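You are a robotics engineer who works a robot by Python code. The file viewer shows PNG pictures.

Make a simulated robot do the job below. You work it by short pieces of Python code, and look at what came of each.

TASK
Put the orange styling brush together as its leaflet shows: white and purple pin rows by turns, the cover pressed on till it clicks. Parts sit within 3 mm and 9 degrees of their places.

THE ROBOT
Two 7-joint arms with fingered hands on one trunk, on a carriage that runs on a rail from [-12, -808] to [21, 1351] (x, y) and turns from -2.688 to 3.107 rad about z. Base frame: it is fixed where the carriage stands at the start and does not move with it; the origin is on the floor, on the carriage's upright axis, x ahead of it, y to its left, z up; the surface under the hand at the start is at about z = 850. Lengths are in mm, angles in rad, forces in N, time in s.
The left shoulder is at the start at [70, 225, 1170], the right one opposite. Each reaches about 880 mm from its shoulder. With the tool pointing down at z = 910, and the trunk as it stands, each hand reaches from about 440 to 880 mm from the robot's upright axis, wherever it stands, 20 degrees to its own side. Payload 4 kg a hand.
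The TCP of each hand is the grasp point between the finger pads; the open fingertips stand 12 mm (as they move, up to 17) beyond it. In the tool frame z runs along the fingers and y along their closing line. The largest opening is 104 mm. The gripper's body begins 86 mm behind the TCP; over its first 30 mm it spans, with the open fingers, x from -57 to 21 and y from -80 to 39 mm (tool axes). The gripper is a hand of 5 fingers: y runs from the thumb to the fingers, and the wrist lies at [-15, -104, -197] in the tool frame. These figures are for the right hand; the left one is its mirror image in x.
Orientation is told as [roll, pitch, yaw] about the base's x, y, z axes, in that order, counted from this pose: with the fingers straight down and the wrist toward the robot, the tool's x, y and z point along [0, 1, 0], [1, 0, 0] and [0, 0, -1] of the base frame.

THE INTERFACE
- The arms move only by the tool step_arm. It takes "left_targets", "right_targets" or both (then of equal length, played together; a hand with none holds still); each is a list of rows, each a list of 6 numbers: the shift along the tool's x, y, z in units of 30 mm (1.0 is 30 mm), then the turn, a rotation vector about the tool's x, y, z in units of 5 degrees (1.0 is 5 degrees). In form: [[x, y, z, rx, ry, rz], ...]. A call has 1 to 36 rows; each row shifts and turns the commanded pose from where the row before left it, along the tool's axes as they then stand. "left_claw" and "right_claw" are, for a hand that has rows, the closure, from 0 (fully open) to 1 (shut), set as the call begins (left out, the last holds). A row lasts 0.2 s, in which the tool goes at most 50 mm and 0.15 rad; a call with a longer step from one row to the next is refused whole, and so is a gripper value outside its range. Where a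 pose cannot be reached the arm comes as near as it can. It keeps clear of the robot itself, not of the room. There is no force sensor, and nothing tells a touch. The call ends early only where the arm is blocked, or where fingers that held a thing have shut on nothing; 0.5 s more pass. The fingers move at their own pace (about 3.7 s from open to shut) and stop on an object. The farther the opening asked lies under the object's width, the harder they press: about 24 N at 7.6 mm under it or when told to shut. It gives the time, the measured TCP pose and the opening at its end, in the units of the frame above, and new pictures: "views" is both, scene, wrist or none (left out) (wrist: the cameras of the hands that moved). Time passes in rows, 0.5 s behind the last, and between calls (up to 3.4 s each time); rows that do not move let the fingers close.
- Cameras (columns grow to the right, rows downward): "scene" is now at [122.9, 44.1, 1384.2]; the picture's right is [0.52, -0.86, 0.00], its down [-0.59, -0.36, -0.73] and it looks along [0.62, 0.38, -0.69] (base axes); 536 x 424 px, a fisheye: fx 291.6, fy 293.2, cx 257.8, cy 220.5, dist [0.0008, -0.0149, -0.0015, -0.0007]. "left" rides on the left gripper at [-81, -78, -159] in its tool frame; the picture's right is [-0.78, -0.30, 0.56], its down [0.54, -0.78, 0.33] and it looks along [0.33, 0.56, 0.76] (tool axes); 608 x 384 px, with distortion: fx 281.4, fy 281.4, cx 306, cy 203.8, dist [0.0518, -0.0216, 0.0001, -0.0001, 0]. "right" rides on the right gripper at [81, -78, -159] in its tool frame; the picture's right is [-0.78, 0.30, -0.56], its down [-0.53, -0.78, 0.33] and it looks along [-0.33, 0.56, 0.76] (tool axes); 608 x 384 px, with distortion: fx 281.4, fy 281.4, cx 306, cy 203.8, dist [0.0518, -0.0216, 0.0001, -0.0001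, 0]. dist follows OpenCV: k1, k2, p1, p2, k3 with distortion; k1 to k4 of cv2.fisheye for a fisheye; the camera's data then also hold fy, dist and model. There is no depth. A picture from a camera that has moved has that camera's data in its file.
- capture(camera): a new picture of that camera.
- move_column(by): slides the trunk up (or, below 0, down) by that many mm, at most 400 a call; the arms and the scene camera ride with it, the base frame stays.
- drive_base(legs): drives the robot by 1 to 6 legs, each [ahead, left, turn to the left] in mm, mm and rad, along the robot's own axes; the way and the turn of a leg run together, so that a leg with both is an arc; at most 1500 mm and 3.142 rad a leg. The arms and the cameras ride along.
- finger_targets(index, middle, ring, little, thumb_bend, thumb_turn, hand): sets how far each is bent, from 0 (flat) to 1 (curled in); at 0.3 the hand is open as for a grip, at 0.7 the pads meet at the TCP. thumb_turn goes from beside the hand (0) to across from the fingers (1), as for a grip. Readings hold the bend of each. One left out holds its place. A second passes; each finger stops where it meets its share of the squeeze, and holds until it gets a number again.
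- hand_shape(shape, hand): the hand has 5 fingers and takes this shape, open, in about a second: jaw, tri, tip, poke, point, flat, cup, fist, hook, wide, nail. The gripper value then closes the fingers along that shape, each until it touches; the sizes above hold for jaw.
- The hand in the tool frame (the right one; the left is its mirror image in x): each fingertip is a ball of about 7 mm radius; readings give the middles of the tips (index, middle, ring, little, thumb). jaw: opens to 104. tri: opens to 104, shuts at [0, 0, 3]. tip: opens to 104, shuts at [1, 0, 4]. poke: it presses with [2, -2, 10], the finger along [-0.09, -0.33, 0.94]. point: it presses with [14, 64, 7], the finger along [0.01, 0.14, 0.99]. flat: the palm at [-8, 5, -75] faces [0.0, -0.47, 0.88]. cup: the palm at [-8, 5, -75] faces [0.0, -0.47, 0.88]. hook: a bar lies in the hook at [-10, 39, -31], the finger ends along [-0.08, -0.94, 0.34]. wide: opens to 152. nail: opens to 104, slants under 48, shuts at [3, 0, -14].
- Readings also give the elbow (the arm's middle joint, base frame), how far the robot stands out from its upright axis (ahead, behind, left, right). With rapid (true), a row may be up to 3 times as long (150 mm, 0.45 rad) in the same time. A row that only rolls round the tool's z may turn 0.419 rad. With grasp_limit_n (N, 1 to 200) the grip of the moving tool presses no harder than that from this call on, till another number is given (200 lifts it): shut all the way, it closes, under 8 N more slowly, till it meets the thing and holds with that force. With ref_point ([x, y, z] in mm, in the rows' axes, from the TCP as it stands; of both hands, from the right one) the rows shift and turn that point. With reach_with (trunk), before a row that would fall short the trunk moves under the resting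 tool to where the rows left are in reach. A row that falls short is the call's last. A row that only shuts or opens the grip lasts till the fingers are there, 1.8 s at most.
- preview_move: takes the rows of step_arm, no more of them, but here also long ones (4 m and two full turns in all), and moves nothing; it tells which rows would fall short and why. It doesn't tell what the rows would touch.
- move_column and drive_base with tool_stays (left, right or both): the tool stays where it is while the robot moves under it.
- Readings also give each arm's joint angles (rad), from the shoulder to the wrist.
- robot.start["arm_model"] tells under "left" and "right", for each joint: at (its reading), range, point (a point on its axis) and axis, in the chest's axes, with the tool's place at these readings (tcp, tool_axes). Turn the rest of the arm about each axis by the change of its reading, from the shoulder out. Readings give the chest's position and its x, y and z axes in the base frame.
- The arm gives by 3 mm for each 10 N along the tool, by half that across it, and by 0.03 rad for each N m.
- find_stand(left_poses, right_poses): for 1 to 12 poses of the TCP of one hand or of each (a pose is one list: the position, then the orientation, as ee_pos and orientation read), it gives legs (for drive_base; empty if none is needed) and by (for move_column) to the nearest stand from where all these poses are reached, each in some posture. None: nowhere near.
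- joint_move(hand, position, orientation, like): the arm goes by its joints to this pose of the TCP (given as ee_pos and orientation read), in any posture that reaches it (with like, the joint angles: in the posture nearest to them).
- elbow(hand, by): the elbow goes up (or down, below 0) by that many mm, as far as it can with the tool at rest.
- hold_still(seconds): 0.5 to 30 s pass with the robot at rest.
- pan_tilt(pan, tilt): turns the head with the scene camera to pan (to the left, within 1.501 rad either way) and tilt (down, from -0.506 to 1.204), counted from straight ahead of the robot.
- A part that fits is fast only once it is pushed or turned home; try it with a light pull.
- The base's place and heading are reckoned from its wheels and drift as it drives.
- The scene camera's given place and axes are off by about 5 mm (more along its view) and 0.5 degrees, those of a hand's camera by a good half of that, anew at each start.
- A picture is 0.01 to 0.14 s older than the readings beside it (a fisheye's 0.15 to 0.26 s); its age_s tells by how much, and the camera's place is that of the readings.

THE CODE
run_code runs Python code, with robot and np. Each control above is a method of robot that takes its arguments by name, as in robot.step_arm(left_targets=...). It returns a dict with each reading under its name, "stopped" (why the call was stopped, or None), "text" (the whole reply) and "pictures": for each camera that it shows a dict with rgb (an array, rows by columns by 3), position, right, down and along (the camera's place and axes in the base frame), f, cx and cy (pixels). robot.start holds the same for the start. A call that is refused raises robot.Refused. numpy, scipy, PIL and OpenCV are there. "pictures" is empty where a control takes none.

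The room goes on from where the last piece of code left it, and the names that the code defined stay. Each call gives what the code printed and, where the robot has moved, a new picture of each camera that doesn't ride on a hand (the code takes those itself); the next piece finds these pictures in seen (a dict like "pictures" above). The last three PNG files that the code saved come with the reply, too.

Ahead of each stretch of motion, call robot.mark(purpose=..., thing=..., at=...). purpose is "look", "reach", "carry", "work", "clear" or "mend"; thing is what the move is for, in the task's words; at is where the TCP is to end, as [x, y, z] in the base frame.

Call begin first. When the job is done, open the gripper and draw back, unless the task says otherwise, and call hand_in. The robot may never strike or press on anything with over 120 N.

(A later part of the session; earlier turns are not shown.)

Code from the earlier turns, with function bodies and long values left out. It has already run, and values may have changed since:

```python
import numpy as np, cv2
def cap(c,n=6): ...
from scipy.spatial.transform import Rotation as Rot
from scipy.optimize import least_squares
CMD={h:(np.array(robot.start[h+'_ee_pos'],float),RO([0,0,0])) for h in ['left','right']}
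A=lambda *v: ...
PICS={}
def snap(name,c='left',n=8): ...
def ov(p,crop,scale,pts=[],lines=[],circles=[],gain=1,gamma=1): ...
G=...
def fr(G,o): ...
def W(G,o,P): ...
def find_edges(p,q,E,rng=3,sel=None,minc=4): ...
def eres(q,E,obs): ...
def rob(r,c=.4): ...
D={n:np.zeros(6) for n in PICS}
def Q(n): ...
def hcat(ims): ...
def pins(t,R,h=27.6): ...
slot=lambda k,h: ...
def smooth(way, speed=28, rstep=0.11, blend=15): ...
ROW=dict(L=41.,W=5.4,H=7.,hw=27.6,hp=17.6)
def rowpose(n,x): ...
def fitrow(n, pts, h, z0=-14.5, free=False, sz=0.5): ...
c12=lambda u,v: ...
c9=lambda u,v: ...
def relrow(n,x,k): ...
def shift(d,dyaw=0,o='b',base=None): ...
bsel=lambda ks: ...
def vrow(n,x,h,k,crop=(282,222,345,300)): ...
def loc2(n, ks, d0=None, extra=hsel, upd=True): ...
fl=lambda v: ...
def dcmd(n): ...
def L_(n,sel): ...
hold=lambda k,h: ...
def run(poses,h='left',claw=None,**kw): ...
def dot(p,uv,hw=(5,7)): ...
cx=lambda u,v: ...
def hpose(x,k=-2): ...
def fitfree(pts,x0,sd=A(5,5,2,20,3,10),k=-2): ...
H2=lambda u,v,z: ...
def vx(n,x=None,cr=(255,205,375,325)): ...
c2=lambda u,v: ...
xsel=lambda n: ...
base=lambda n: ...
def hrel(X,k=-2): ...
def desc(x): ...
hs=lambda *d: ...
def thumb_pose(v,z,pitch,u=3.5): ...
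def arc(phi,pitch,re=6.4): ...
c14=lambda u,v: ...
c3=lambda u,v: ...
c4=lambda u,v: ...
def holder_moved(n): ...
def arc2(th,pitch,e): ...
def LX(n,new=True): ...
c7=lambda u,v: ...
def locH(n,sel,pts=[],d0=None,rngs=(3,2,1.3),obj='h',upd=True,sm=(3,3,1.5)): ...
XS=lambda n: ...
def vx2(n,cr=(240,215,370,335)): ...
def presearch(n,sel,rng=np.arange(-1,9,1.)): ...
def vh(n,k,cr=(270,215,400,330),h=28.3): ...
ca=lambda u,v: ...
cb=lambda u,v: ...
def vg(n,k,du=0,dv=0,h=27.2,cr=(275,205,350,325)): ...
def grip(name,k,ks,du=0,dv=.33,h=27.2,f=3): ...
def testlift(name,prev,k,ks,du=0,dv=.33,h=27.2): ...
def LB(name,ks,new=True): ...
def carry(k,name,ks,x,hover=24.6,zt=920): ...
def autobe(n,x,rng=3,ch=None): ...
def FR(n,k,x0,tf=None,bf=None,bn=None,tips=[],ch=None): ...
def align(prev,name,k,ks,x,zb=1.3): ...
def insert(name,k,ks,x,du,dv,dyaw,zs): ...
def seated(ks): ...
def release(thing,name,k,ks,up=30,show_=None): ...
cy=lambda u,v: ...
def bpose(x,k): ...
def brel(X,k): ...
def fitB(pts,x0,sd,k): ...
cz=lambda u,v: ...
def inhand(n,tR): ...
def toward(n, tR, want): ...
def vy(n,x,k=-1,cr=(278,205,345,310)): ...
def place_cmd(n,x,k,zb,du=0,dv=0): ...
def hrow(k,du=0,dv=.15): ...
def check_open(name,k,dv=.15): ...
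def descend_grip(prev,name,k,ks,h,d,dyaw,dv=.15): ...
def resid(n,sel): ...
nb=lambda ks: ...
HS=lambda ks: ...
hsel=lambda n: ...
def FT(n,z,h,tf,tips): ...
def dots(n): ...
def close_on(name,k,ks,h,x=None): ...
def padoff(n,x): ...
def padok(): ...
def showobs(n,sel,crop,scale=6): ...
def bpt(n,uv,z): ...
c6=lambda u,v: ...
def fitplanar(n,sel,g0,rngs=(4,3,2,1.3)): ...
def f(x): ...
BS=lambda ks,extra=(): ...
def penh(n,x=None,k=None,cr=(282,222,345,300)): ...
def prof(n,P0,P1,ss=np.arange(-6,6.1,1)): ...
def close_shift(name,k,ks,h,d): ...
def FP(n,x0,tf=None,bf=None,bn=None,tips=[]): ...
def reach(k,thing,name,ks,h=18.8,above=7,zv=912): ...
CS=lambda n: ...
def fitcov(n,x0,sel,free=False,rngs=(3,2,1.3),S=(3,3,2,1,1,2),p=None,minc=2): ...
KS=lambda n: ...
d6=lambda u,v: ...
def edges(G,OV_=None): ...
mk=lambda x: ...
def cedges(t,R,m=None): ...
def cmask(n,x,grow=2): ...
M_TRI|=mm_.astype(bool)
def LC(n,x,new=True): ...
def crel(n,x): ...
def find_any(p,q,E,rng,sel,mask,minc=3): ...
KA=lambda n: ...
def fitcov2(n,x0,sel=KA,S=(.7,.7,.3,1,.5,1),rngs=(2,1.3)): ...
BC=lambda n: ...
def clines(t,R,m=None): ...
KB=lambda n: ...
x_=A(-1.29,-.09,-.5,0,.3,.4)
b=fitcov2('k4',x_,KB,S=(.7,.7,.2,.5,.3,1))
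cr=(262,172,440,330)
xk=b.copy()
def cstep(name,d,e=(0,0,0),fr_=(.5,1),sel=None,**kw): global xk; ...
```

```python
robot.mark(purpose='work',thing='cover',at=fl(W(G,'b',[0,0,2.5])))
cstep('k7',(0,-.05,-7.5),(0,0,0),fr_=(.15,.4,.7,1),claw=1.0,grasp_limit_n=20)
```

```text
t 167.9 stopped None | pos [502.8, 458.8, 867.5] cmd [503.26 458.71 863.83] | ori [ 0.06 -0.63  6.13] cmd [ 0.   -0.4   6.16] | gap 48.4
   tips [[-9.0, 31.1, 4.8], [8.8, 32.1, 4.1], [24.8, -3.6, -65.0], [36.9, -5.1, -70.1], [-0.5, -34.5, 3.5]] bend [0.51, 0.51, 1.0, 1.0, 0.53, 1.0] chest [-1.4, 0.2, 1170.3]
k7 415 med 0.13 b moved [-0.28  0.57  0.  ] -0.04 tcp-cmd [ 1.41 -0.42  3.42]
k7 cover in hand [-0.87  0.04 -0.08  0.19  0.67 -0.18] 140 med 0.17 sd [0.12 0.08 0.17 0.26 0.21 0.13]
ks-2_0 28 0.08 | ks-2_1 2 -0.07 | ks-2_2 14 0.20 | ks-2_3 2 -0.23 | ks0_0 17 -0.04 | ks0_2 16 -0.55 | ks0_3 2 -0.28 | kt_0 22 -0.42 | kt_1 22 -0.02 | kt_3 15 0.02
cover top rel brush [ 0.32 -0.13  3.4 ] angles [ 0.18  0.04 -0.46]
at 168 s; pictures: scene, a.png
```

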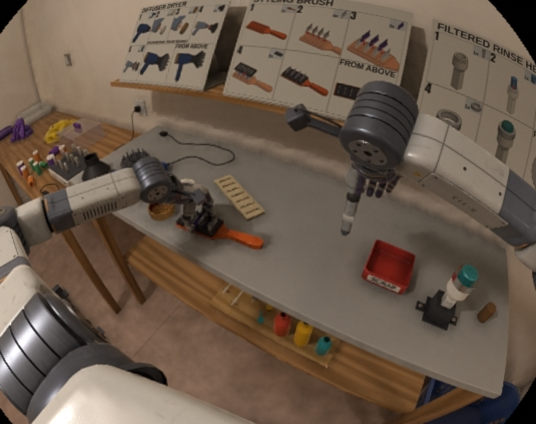

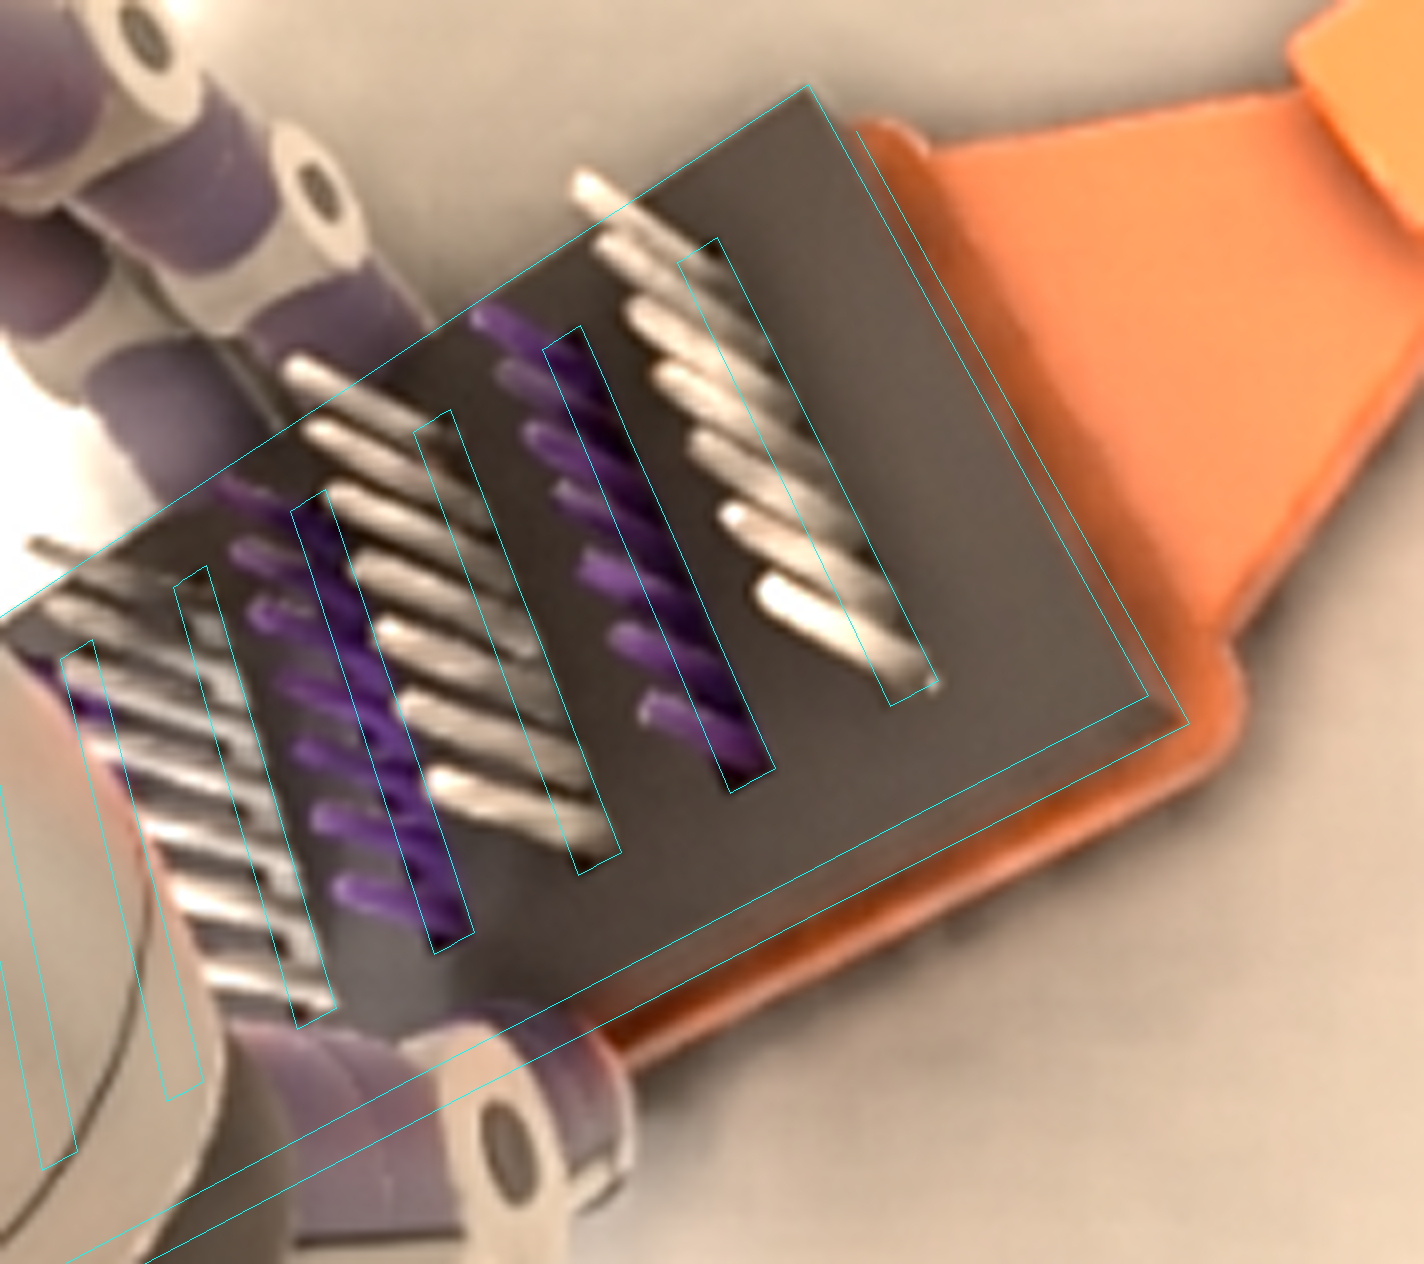

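```python
KC=lambda n:(n[:4] in('ks-2','ks0_') and n[-1] in '013') or n in('kt_1','kt_3','kb_3','kb_0')
a=fitcov2('k7',xk,KC,S=(.5,.5,.25,.5,.3,.7)); crel('k7',a)
cstep('k8',(0,0,-4.5),(0,0,0),fr_=(.35,.7,1),sel=KC)
```

```text
k7 cover in hand [-0.82  0.29 -0.37  0.33  0.61 -0.06] 148 med 0.13 sd [0.09 0.06 0.18 0.25 0.19 0.12]
kb_0 32 0.13 | kb_3 27 -0.07 | ks-2_0 27 -0.12 | ks-2_1 2 0.41 | ks-2_3 2 -0.18 | ks0_0 20 -0.14 | ks0_3 2 -0.14 | kt_1 21 -0.12 | kt_3 15 0.11
cover top rel brush [0.38 0.12 3.11] angles [ 0.32 -0.01 -0.34]
t 168.8 stopped None | pos [504.0, 457.6, 867.2] cmd [503.26 458.71 859.33] | ori [ 0.17 -0.86  6.02] cmd [ 0.   -0.4   6.16] | gap 48.4
   tips [[-9.0, 31.1, 4.8], [9.0, 31.0, 4.2], [24.8, -3.6, -65.0], [36.9, -5.1, -70.1], [-0.5, -34.5, 3.5]] bend [0.51, 0.52, 1.0, 1.0, 0.53, 1.0] chest [-1.1, -2.2, 1169.8]
k8 25 med 0.11 b moved [0. 0. 0.] 0.0 tcp-cmd [0.45 0.57 1.59]
k8 cover in hand [-0.78  0.49  0.13 -0.04  0.52 -0.3 ] 146 med 0.15 sd [0.09 0.06 0.18 0.25 0.2  0.12]
kb_0 35 0.07 | kb_3 28 -0.13 | ks-2_0 27 -0.05 | ks-2_1 2 -0.25 | ks-2_3 2 -0.09 | ks0_0 18 0.07 | ks0_3 2 -0.18 | kt_1 21 -0.11 | kt_3 11 0.17
cover top rel brush [-0.44  1.41 -2.72] angles [-0.02 -0.11 -0.55]
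at 169 s; pictures: scene, a.png
```

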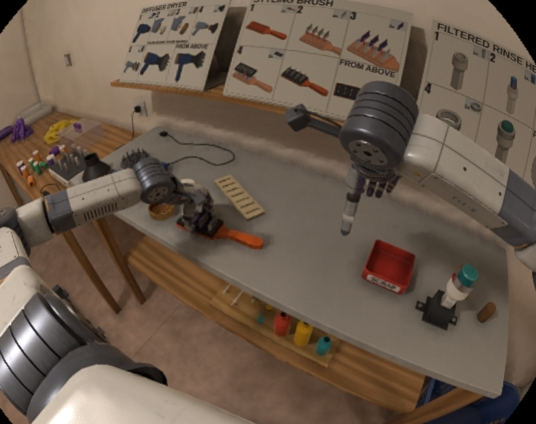

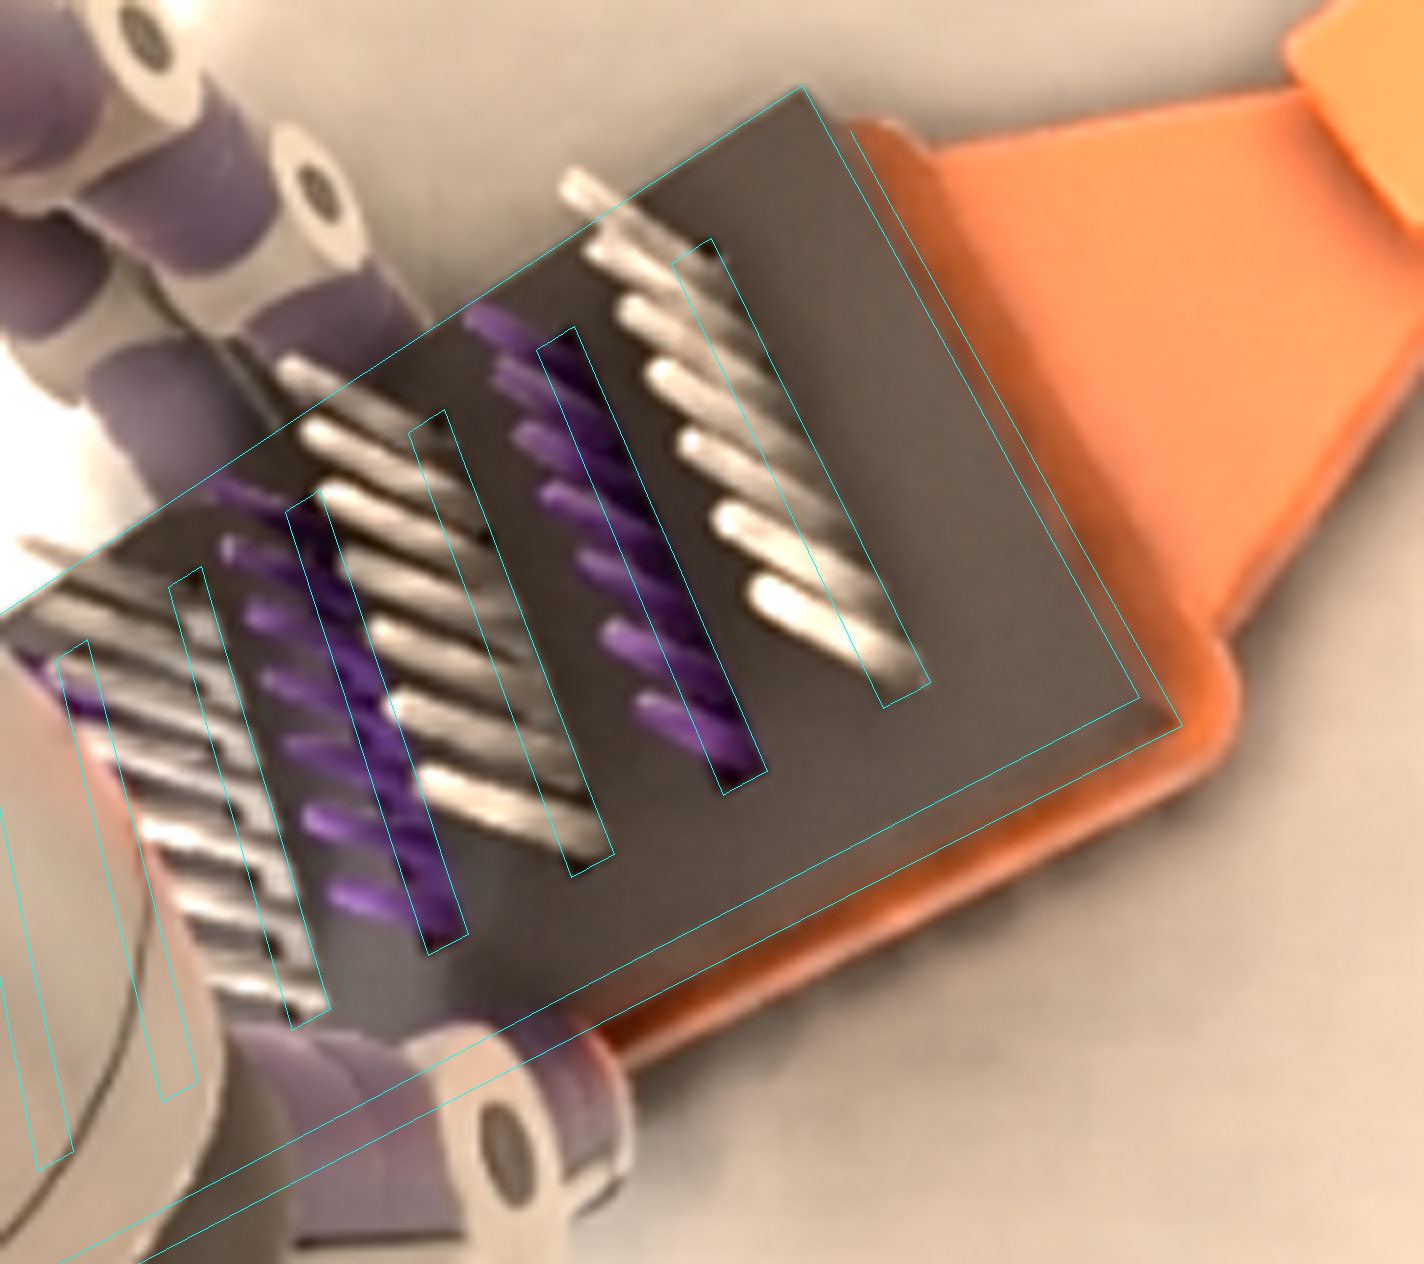

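```python
def LC(n,x,new=True):
    if new: snap(n)
    p=PICS[n]; p.setdefault('cmd0',p['cmd']); t,R=p['cmd0']
    if p['tcp'][2]-t[2]>2.5: p['cmd']=(A(t[0]+1,t[1]-.5,p['tcp'][2]-1.4),p['R'])
    D[n]=dcmd(n); PICS[n]['mask']=M_TRI|cmask(n,x); locH(n,BC,obj='b',sm=(.7,.7,.4),rngs=(4,3,2,1.3))
for n in ('k7','k8'):
    LC(n,xk,False); a=fitcov2(n,xk,KC,S=(.5,.5,.4,.5,.3,.7)); crel(n,a)
xk=a
hcat([ov(Q(n),(340,175,425,290),7,gain=2.2,gamma=.8) for n in('k6','k7','k8')]).save('b.png')
```

```text
k7 433 med 0.11 b moved [ 0.44 -0.36  0.  ] -0.0 tcp-cmd [ 0.87 -0.26  1.29]
k7 cover in hand [-0.78  0.33 -0.51  0.2   0.49 -0.09] 147 med 0.12 sd [0.1  0.06 0.21 0.26 0.2  0.12]
kb_0 32 0.12 | kb_3 27 -0.07 | ks-2_0 26 -0.08 | ks-2_1 2 0.46 | ks-2_3 2 -0.16 | ks0_0 20 -0.16 | ks0_3 2 -0.10 | kt_1 21 -0.10 | kt_3 15 0.10
cover top rel brush [0.39 0.13 3.12] angles [ 0.14 -0.15 -0.41]
k8 436 med 0.11 b moved [ 0.11 -0.    0.  ] -0.04 tcp-cmd [ 1.08 -0.44  0.84]
k8 cover in hand [-0.79  0.48  0.21  0.03  0.48 -0.31] 146 med 0.15 sd [0.1  0.06 0.21 0.26 0.2  0.12]
kb_0 36 0.08 | kb_3 28 -0.07 | ks-2_0 26 -0.09 | ks-2_1 2 -0.15 | ks-2_3 2 -0.06 | ks0_0 18 0.04 | ks0_3 2 -0.16 | kt_1 21 -0.08 | kt_3 11 0.25
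cover top rel brush [0.45 0.08 3.08] angles [-0.   -0.34 -0.6 ]
at 169 s; pictures: b.png
```

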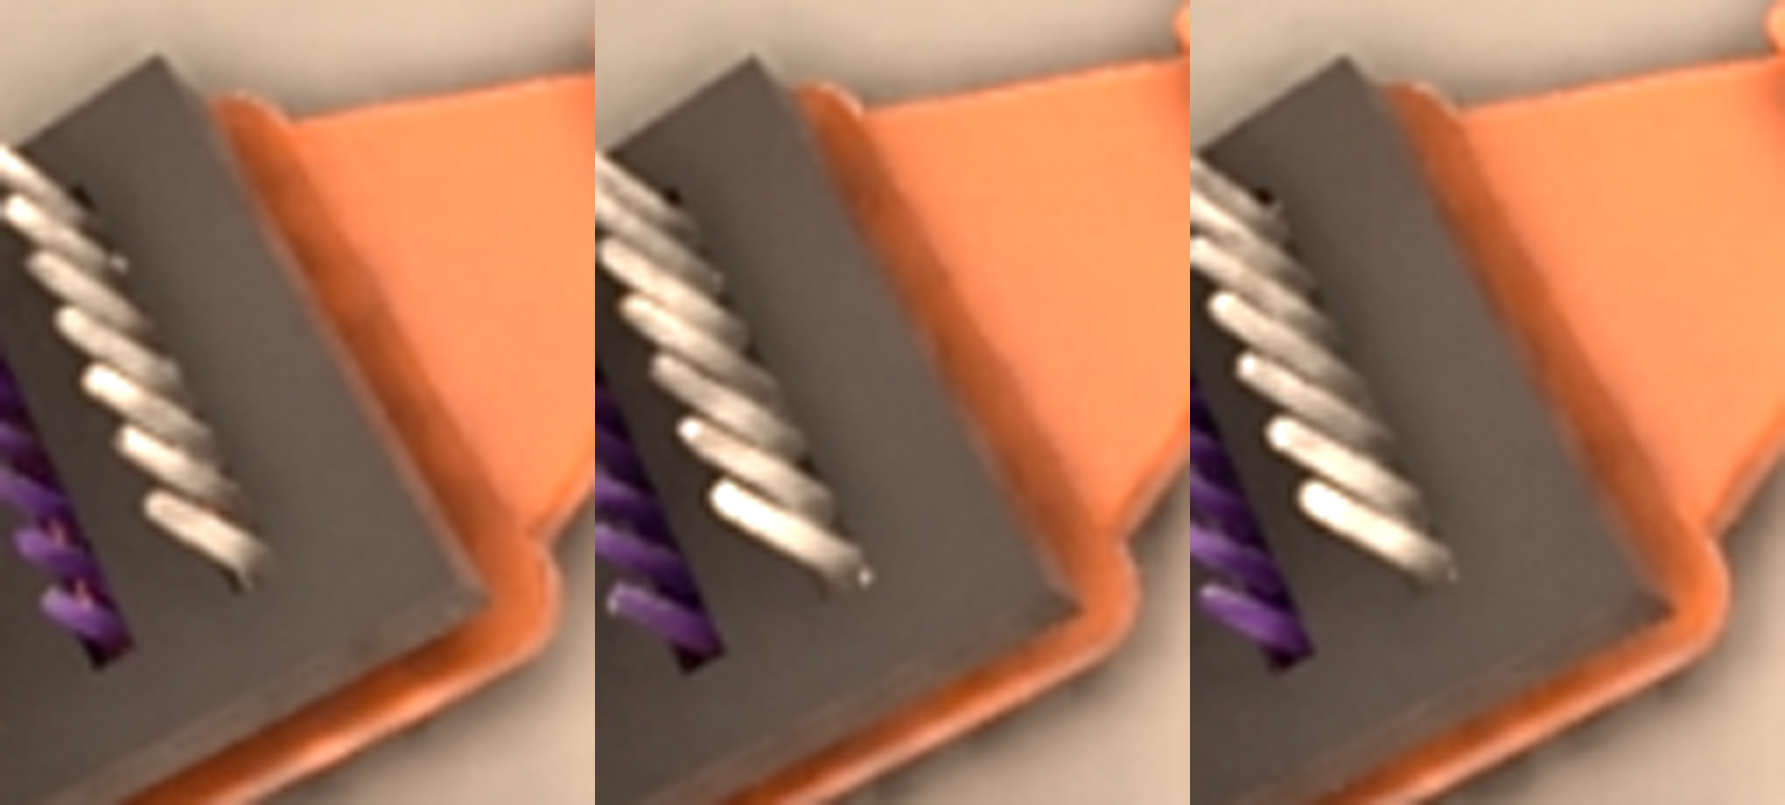

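```python
robot.mark(purpose='work',thing='cover',at=fl(shift([0,0,12.5])[0]))
G8=dict(G)
run([shift([0,0,z]) for z in (3,7,10,12.5)])
snap('k9'); D['k9']=dcmd('k9'); PICS['k9']['mask']=M_TRI|cmask('k9',xk)
locH('k9',lambda n:BC(n) and n[0] in 'hH',obj='b',upd=False)
a=fitcov2('k9',xk,KC,S=(.7,.7,.7,2,1,.7),rngs=(3,2,1.3)); crel('k9',a)
hcat([ov(Q(n),(270,150,470,330),4.5,gain=1.8,gamma=.8) for n in('k8','k9')]).save('a.png')
```

```text
t 169.8 stopped None | pos [502.0, 458.0, 872.5] cmd [503.26 458.71 871.83] | ori [ 0.   -0.34  6.13] cmd [ 0.   -0.4   6.16] | gap 47.7
   tips [[-8.9, 32.3, 4.1], [9.0, 31.0, 4.2], [24.8, -3.6, -65.0], [36.9, -5.1, -70.1], [-2.2, -34.9, 3.0]] bend [0.51, 0.51, 1.0, 1.0, 0.53, 0.99] chest [-0.1, -0.1, 1169.4]
k9 219 med 0.25 b moved [0. 0. 0.] 0.0 tcp-cmd [ 0.73 -1.15 -0.04]
k9 cover in hand [-1.84 -0.13  1.7  -1.62  3.19 -0.  ] 106 med 0.22 sd [0.2  0.09 0.39 0.42 0.32 0.18]
kb_0 36 -0.08 | ks-2_0 13 0.78 | ks-2_1 2 -0.59 | ks0_0 18 1.39 | kt_1 20 0.07 | kt_3 17 -0.01
cover top rel brush [-1.97 -0.58  9.72] angles [-1.73  2.91 -0.38]
at 170 s; pictures: scene, a.png
```

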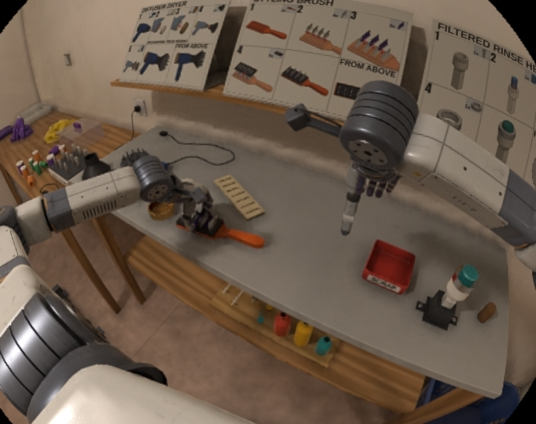

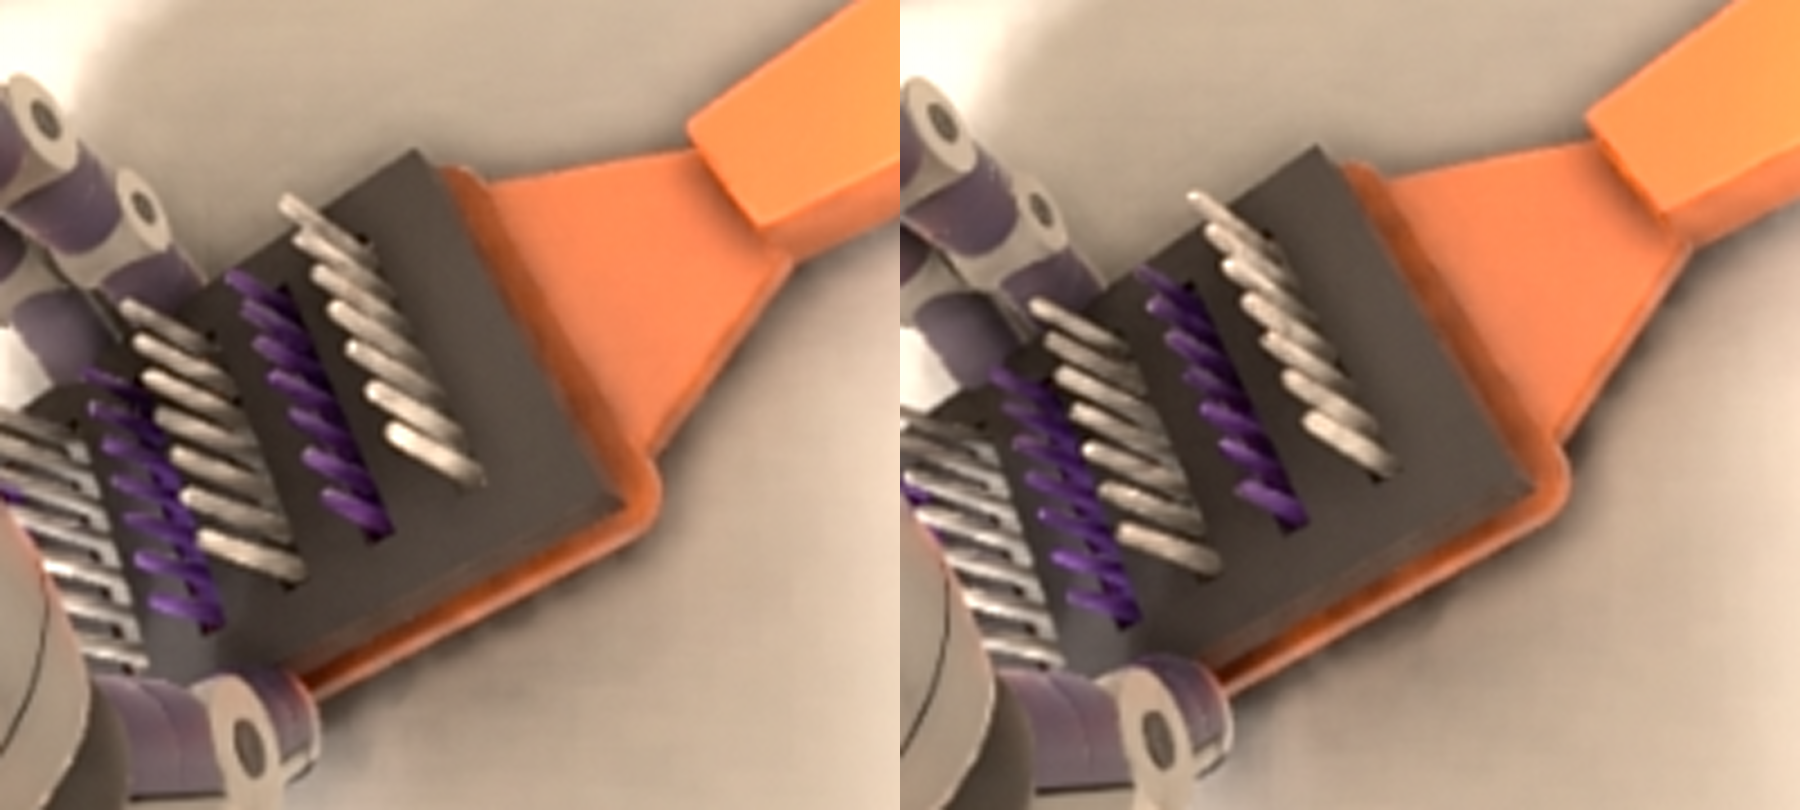

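```python
def fitbody(n,y0):
    to,Ro=fr(G,'b'); E0={k:e for k,e in edges(G).items() if k[0]=='O' and k!='Opf'}; q=Q(n)
    def TR(y): return to+Ro@y[:3],Ro@Rot.from_euler('xyz',y[3:],degrees=True).as_matrix()
    def EE(y):
        t,R=TR(y); f=lambda P:t+R@(Ro.T@(P-to)); return {k:(f(e[0]),f(e[1]),f(e[2]))+tuple(e[3:]) for k,e in E0.items()}
    y=y0.copy()
    for rng in (4,3,2,1.3):
        ob=find_edges(PICS[n],q,EE(y),rng); y=least_squares(lambda z:np.r_[(z-y0)/A(2,2,4,2,.5,1),rob(eres(q,EE(z),ob),max(.4,rng/3))/.4],y).x
    print(n,'body moved',y,len(ob),np.median(abs(eres(q,EE(y),ob))).round(2)); return TR(y)
for n,x0,y0 in(('k8',xk,np.zeros(6)),('k9',xk+A(.2,-.5,0,1.7,0,.5),A(0,0,2.5,.8,0,0))):
    tb,Rb=fitbody(n,y0); a=fitcov2(n,x0,KC,S=(.7,.7,.5,.7,.3,.7)); t,R=rowpose(n,a); print('   cover rel body',Rb.T@(t-tb),Rot.from_matrix(Rb.T@R).as_euler('xyz',degrees=True))
```

```text
k8 body moved [-0.18  0.1   0.47  0.19 -0.23  0.06] 215 0.1
k8 cover in hand [-0.8   0.47  0.25  0.08  0.48 -0.3 ] 146 med 0.13 sd [0.1  0.06 0.23 0.28 0.2  0.12]
kb_0 36 0.08 | kb_3 28 -0.08 | ks-2_0 26 -0.09 | ks-2_1 2 -0.14 | ks-2_3 2 -0.07 | ks0_0 18 0.03 | ks0_3 2 -0.19 | kt_1 21 -0.03 | kt_3 11 0.24
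   cover rel body [ 0.63 -0.02  2.65] [-0.16 -0.12 -0.65]
k9 body moved [-1.38 -1.1   3.95  1.03  0.02  1.74] 212 0.03
k9 cover in hand [-0.77 -0.3  -0.52  0.78  0.65  0.92] 133 med 0.26 sd [0.12 0.09 0.32 0.37 0.21 0.16]
kb_0 38 0.29 | kb_3 22 -0.04 | ks-2_0 19 -0.55 | ks-2_1 2 -0.37 | ks-2_3 2 -0.15 | ks0_0 9 0.80 | ks0_3 2 -0.49 | kt_1 20 -0.02 | kt_3 19 -0.01
   cover rel body [0.5  0.39 3.56] [-0.36  0.33 -1.19]
at 170 s; pictures: none, as the robot has not moved
```

```python
tb8,Rb8=fitbody('k8',np.zeros(6)); a8=fitcov2('k8',xk,KC,S=(.7,.7,.5,.7,.3,.7)); t8,R8=rowpose('k8',a8)
tb9,Rb9=fitbody('k9',A(-1.4,-1.1,4,1.2,0,1.7))
tp=tb9+Rb9@Rb8.T@(t8-tb8); Rp=Rb9@Rb8.T@R8
x9=inhand('k9',(tp,Rp))
a9=fitcov2('k9',x9,KC,S=(.7,.7,.7,.7,.5,1)); t,R=rowpose('k9',a9); print('   cover rel body',Rb9.T@(t-tb9),Rot.from_matrix(Rb9.T@R).as_euler('xyz',degrees=True))
cr=(310,175,425,300)
hcat([ov(Q('k8'),cr,7,gain=2.2,gamma=.8,lines=clines(t8,R8)),ov(Q('k9'),cr,7,gain=2.2,gamma=.8,lines=clines(tp,Rp))]).save('a.png')
```

```text
k8 body moved [-0.18  0.1   0.47  0.19 -0.23  0.06] 215 0.1
k8 cover in hand [-0.8   0.47  0.25  0.08  0.48 -0.3 ] 146 med 0.13 sd [0.1  0.06 0.23 0.28 0.2  0.12]
kb_0 36 0.08 | kb_3 28 -0.08 | ks-2_0 26 -0.09 | ks-2_1 2 -0.14 | ks-2_3 2 -0.07 | ks0_0 18 0.03 | ks0_3 2 -0.19 | kt_1 21 -0.03 | kt_3 11 0.24
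k9 body moved [-1.41 -1.11  4.02  1.06  0.03  1.75] 212 0.04
row in hand [-0.66 -0.7  -1.36  1.02  0.2   1.47]
k9 cover in hand [-0.7  -0.5  -1.39  1.02  0.2   1.52] 145 med 0.14 sd [0.12 0.08 0.29 0.32 0.23 0.13]
kb_0 29 0.16 | kb_3 29 -0.09 | ks-2_0 26 -0.07 | ks-2_1 2 -0.45 | ks-2_3 2 -0.16 | ks0_0 14 -0.23 | ks0_3 2 -0.11 | kt_1 22 -0.06 | kt_3 19 0.14
   cover rel body [0.59 0.17 2.62] [-0.16 -0.12 -0.59]
at 170 s; pictures: a.png
```

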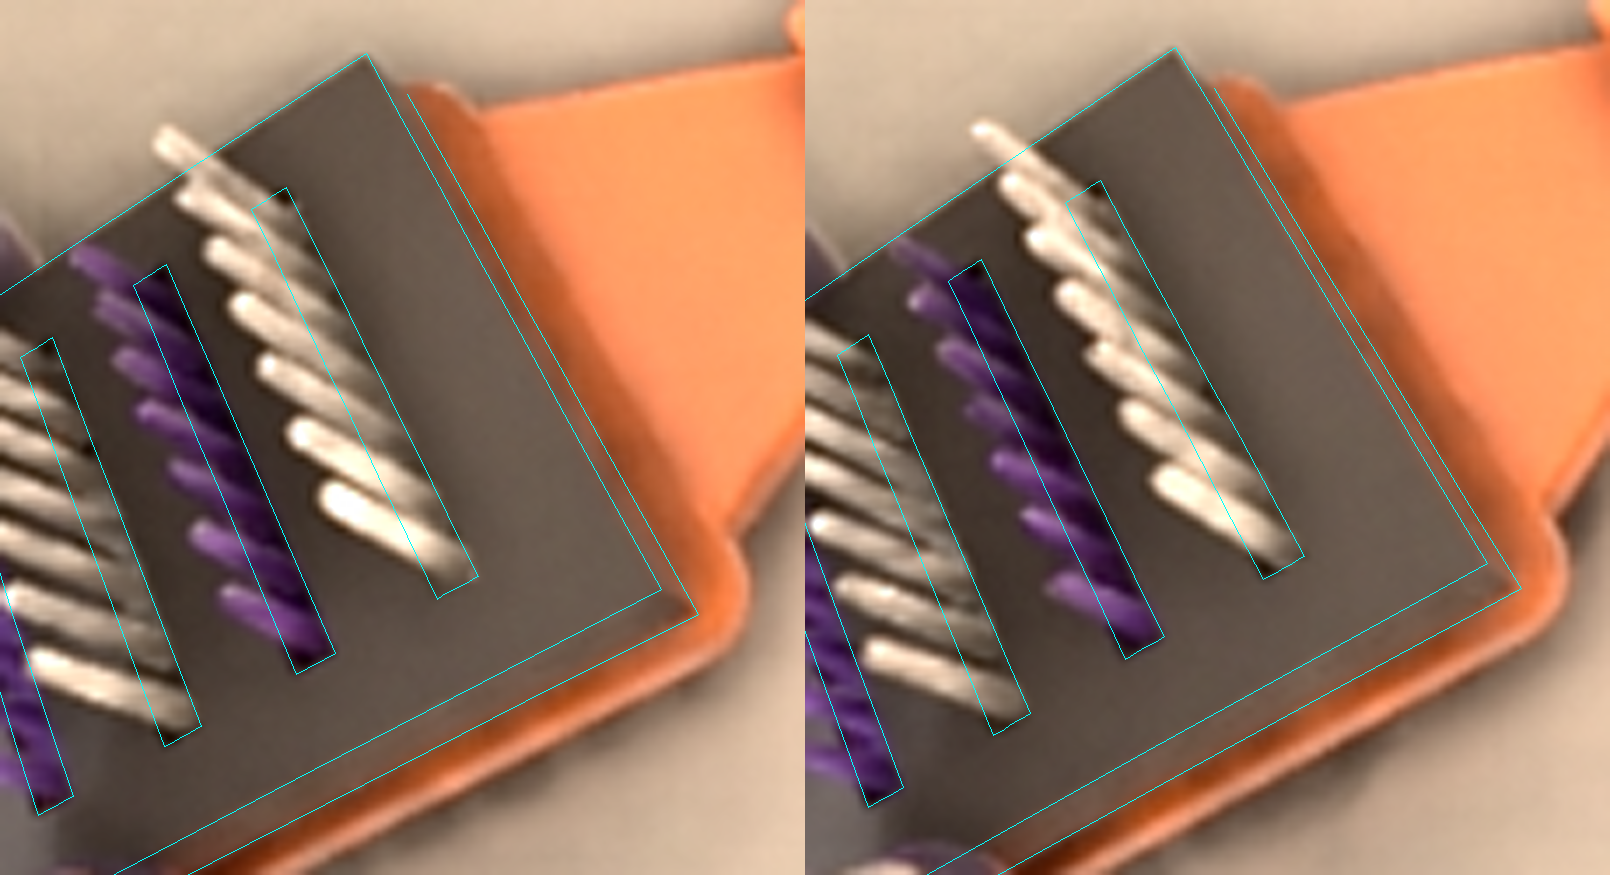

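```python
robot.mark(purpose='carry',thing='styling brush',at=fl(shift([0,0,-4.8])[0]))
run([shift([0,0,z]) for z in (-1.5,-3.5,-4.8)])
p0,R_=CMD['left']; end=A(p0[0]-25,p0[1]+45,975)
robot.mark(purpose='clear',thing='styling brush',at=fl(end))
r=run([CMD['left']],claw=.28)
if r['left_finger_gap']<68: r=run([CMD['left']]*2)
if r['left_finger_gap']>66:
    run(smooth([CMD['left'],(A(p0[0],p0[1],925),R_),(end,R_)],blend=14,speed=28),claw=0.)
    snap('z1'); D['z1']=dcmd('z1'); PICS['z1']['mask']=M_TRI
    ov(Q('z1'),(0,0,608,384),2.5,gain=1.3).save('a.png')
```

```text
t 170.7 stopped None | pos [504.5, 458.2, 869.1] cmd [503.26 458.71 867.03] | ori [ 0.   -0.46  6.13] cmd [ 0.   -0.4   6.16] | gap 47.5
   tips [[-8.9, 32.3, 4.1], [8.6, 32.3, 4.2], [24.8, -3.6, -65.0], [36.9, -5.1, -70.1], [-2.0, -34.3, 2.7]] bend [0.51, 0.51, 1.0, 1.0, 0.54, 0.99] chest [-0.3, -0.3, 1169.6]
t 172.1 stopped None | pos [504.5, 458.2, 868.2] cmd [503.26 458.71 867.03] | ori [ 0.   -0.34  6.13] cmd [ 0.   -0.4   6.16] | gap 77.7
   tips [[-8.7, 45.0, 3.9], [8.9, 44.1, 3.8], [25.0, -7.1, -55.8], [36.8, -7.7, -62.6], [0.6, -45.7, 3.5]] bend [0.41, 0.41, 0.96, 0.97, 0.4, 0.99] chest [-0.1, -0.2, 1169.5]
t 174.0 stopped None | pos [477.3, 504.9, 975.4] cmd [478.26 503.71 975.  ] | ori [ 0.   -0.46  6.13] cmd [ 0.   -0.4   6.16] | gap 96.4
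   tips [[-9.1, 59.0, 2.7], [7.4, 58.9, 4.5], [25.1, -7.1, -55.7], [35.9, -7.8, -62.1], [-0.8, -58.7, 1.8]] bend [0.31, 0.3, 0.95, 0.96, 0.34, 0.97] chest [-0.3, -0.3, 1169.8]
at 175 s; pictures: scene, a.png
```

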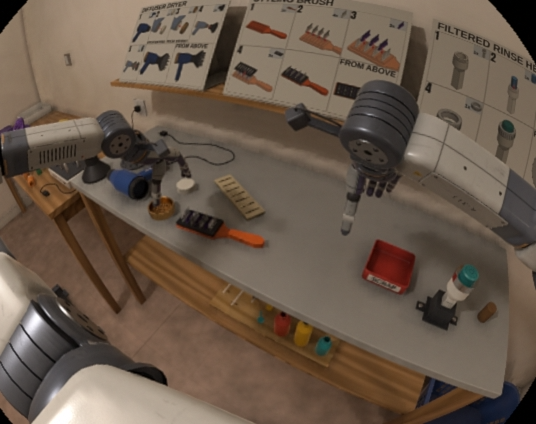

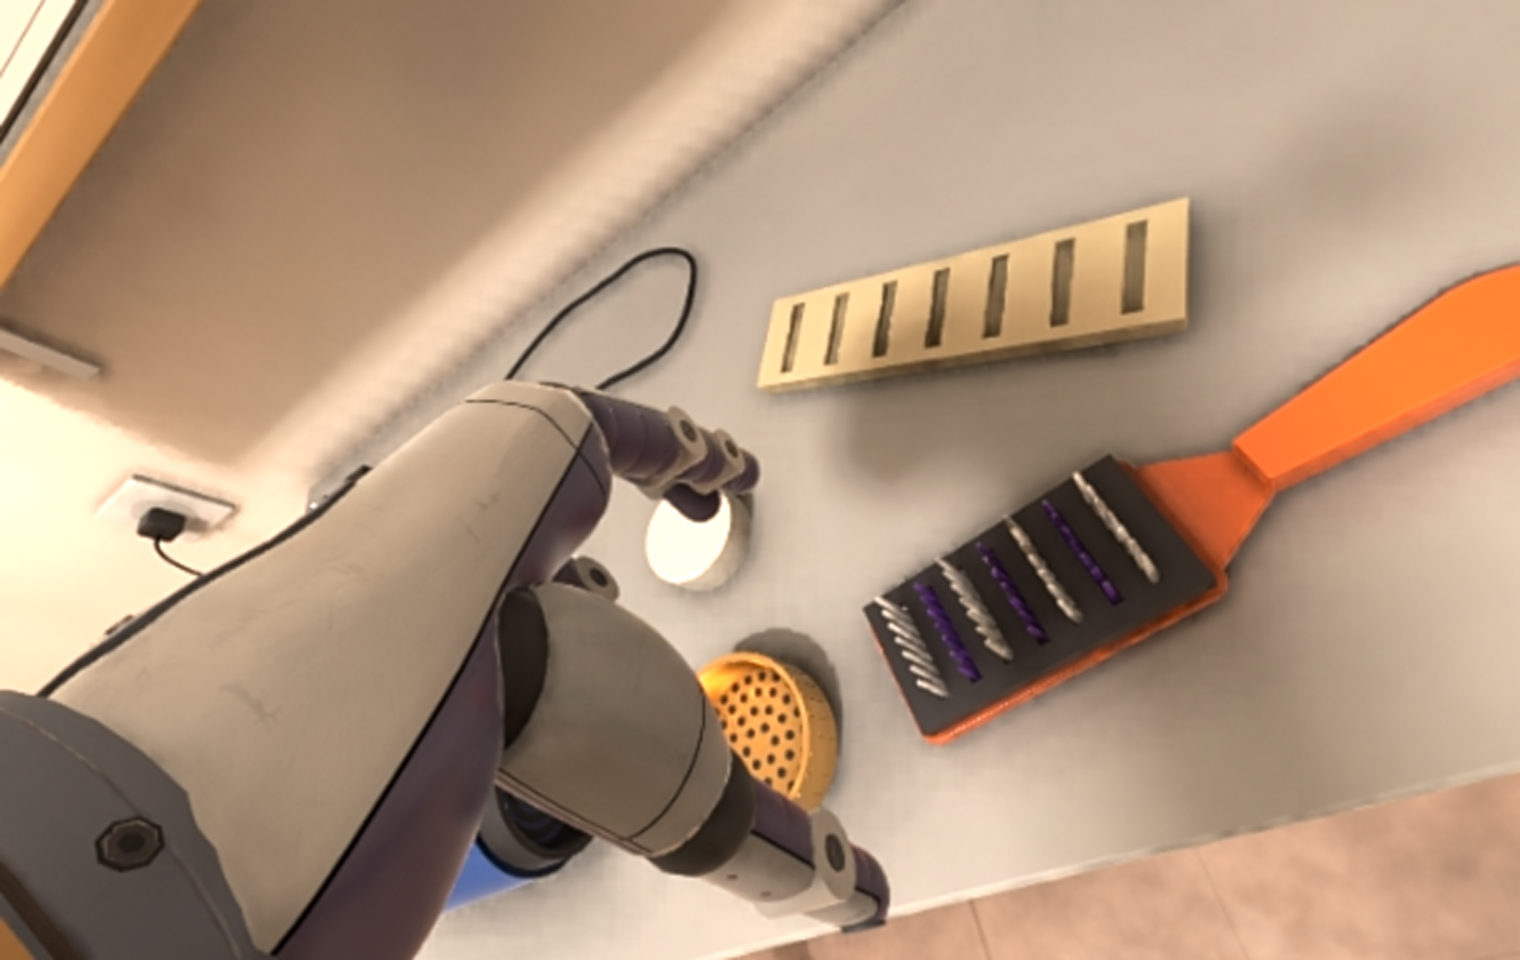

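```python
locH('z1',lambda n:BC(n) and n[:2]!='bb',obj='b',sm=(2,2,1.5),rngs=(4,3,2,1.3))
to,Ro=fr(G,'b'); x=inhand('z1',(to+A(0,0,3),Ro))
a=fitcov2('z1',x,lambda n:n in('kt_1','kt_0','kt_2','kb_3'),S=(1,1,1,1,1,1)); crel('z1',a)
cr=(335,170,505,305); L=[]
for k in range(-3,4): L+=pins(slot(k,3),Ro,(ROW['hw'] if k%2 else ROW['hp'])-3)
hcat([ov(Q('z1'),cr,5.3,gain=1.8,gamma=.85),ov(Q('z1'),cr,5.3,gain=1.8,gamma=.85,lines=L+clines(to+A(0,0,3),Ro)[-6:])]).save('a.png')
s=cap('scene',6); ov(s,(215,0,420,125),7,gain=1.5).save('b.png')
```

```text
z1 349 med 0.1 b moved [-0.73 -1.24  0.  ] 1.68 tcp-cmd [ 0.12 -0.11  0.07]
row in hand [  19.2   -49.36 -108.42   -0.03    0.41    1.93]
z1 cover in hand [  18.54  -49.47 -106.6    -0.04   -0.58    1.57] 157 med 0.1 sd [0.12 0.07 0.28 0.4  0.48 0.16]
kb_3 44 -0.15 | kt_0 30 -0.00 | kt_1 57 -0.04 | kt_2 26 0.00
cover top rel brush [-0.68 -0.09  4.81] angles [-0.02 -0.99 -0.36]
at 177 s; pictures: a.png, b.png
```

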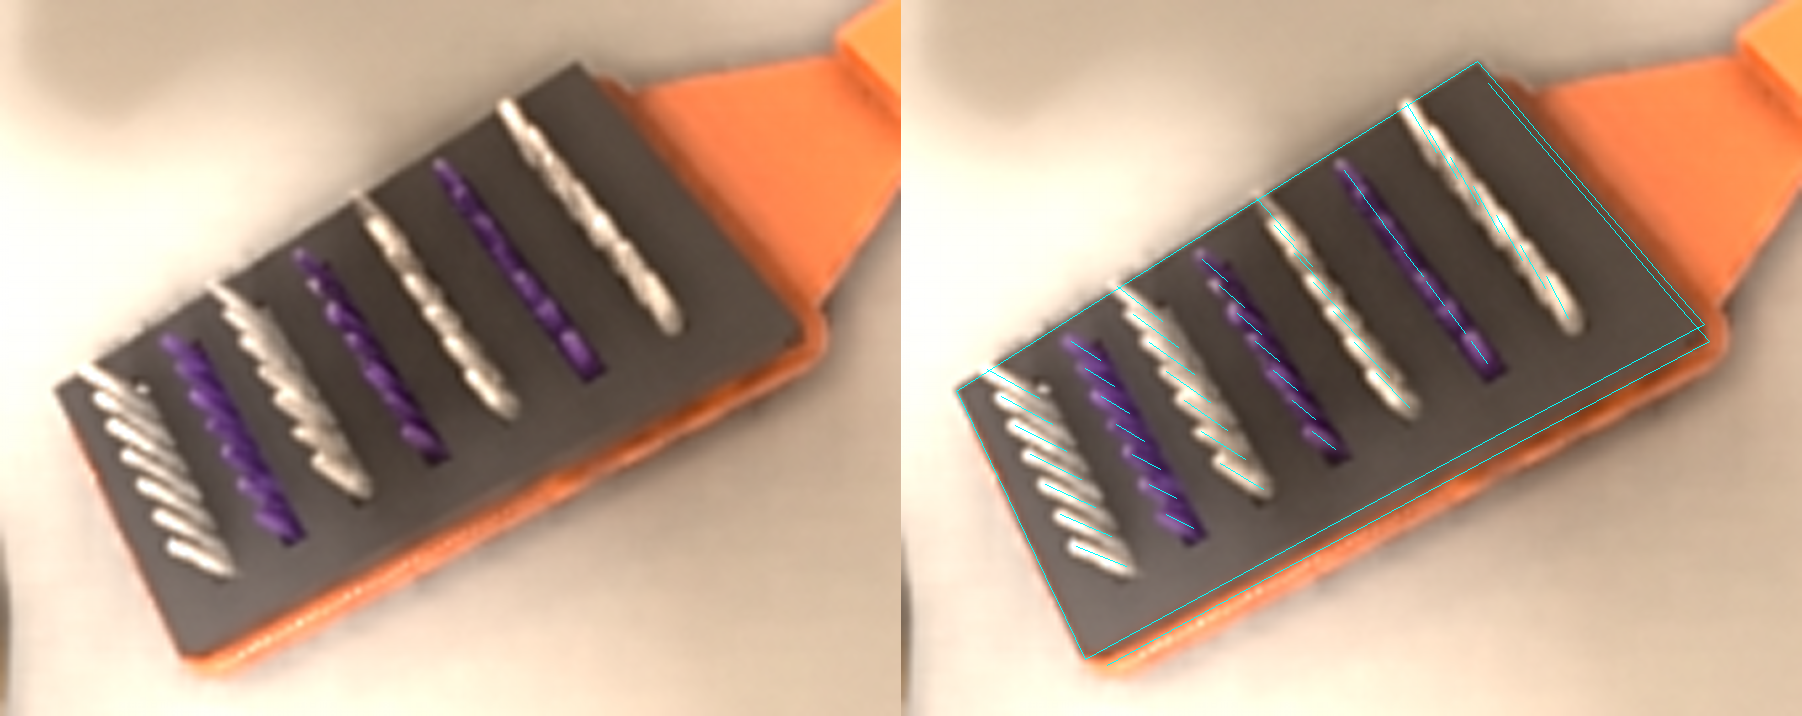

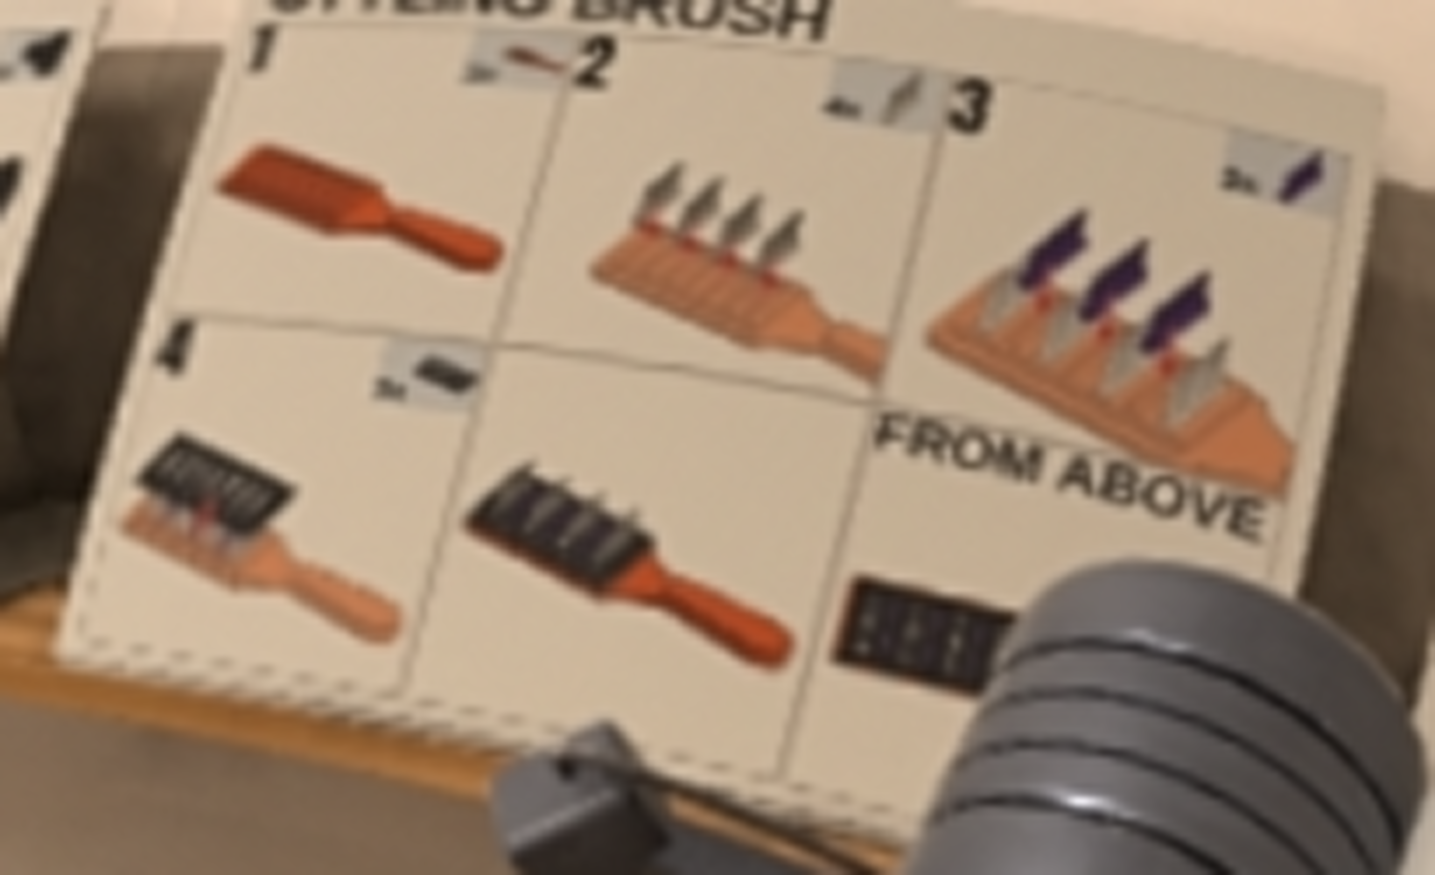

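Request:
hand_in()

```text
Handed in.
```

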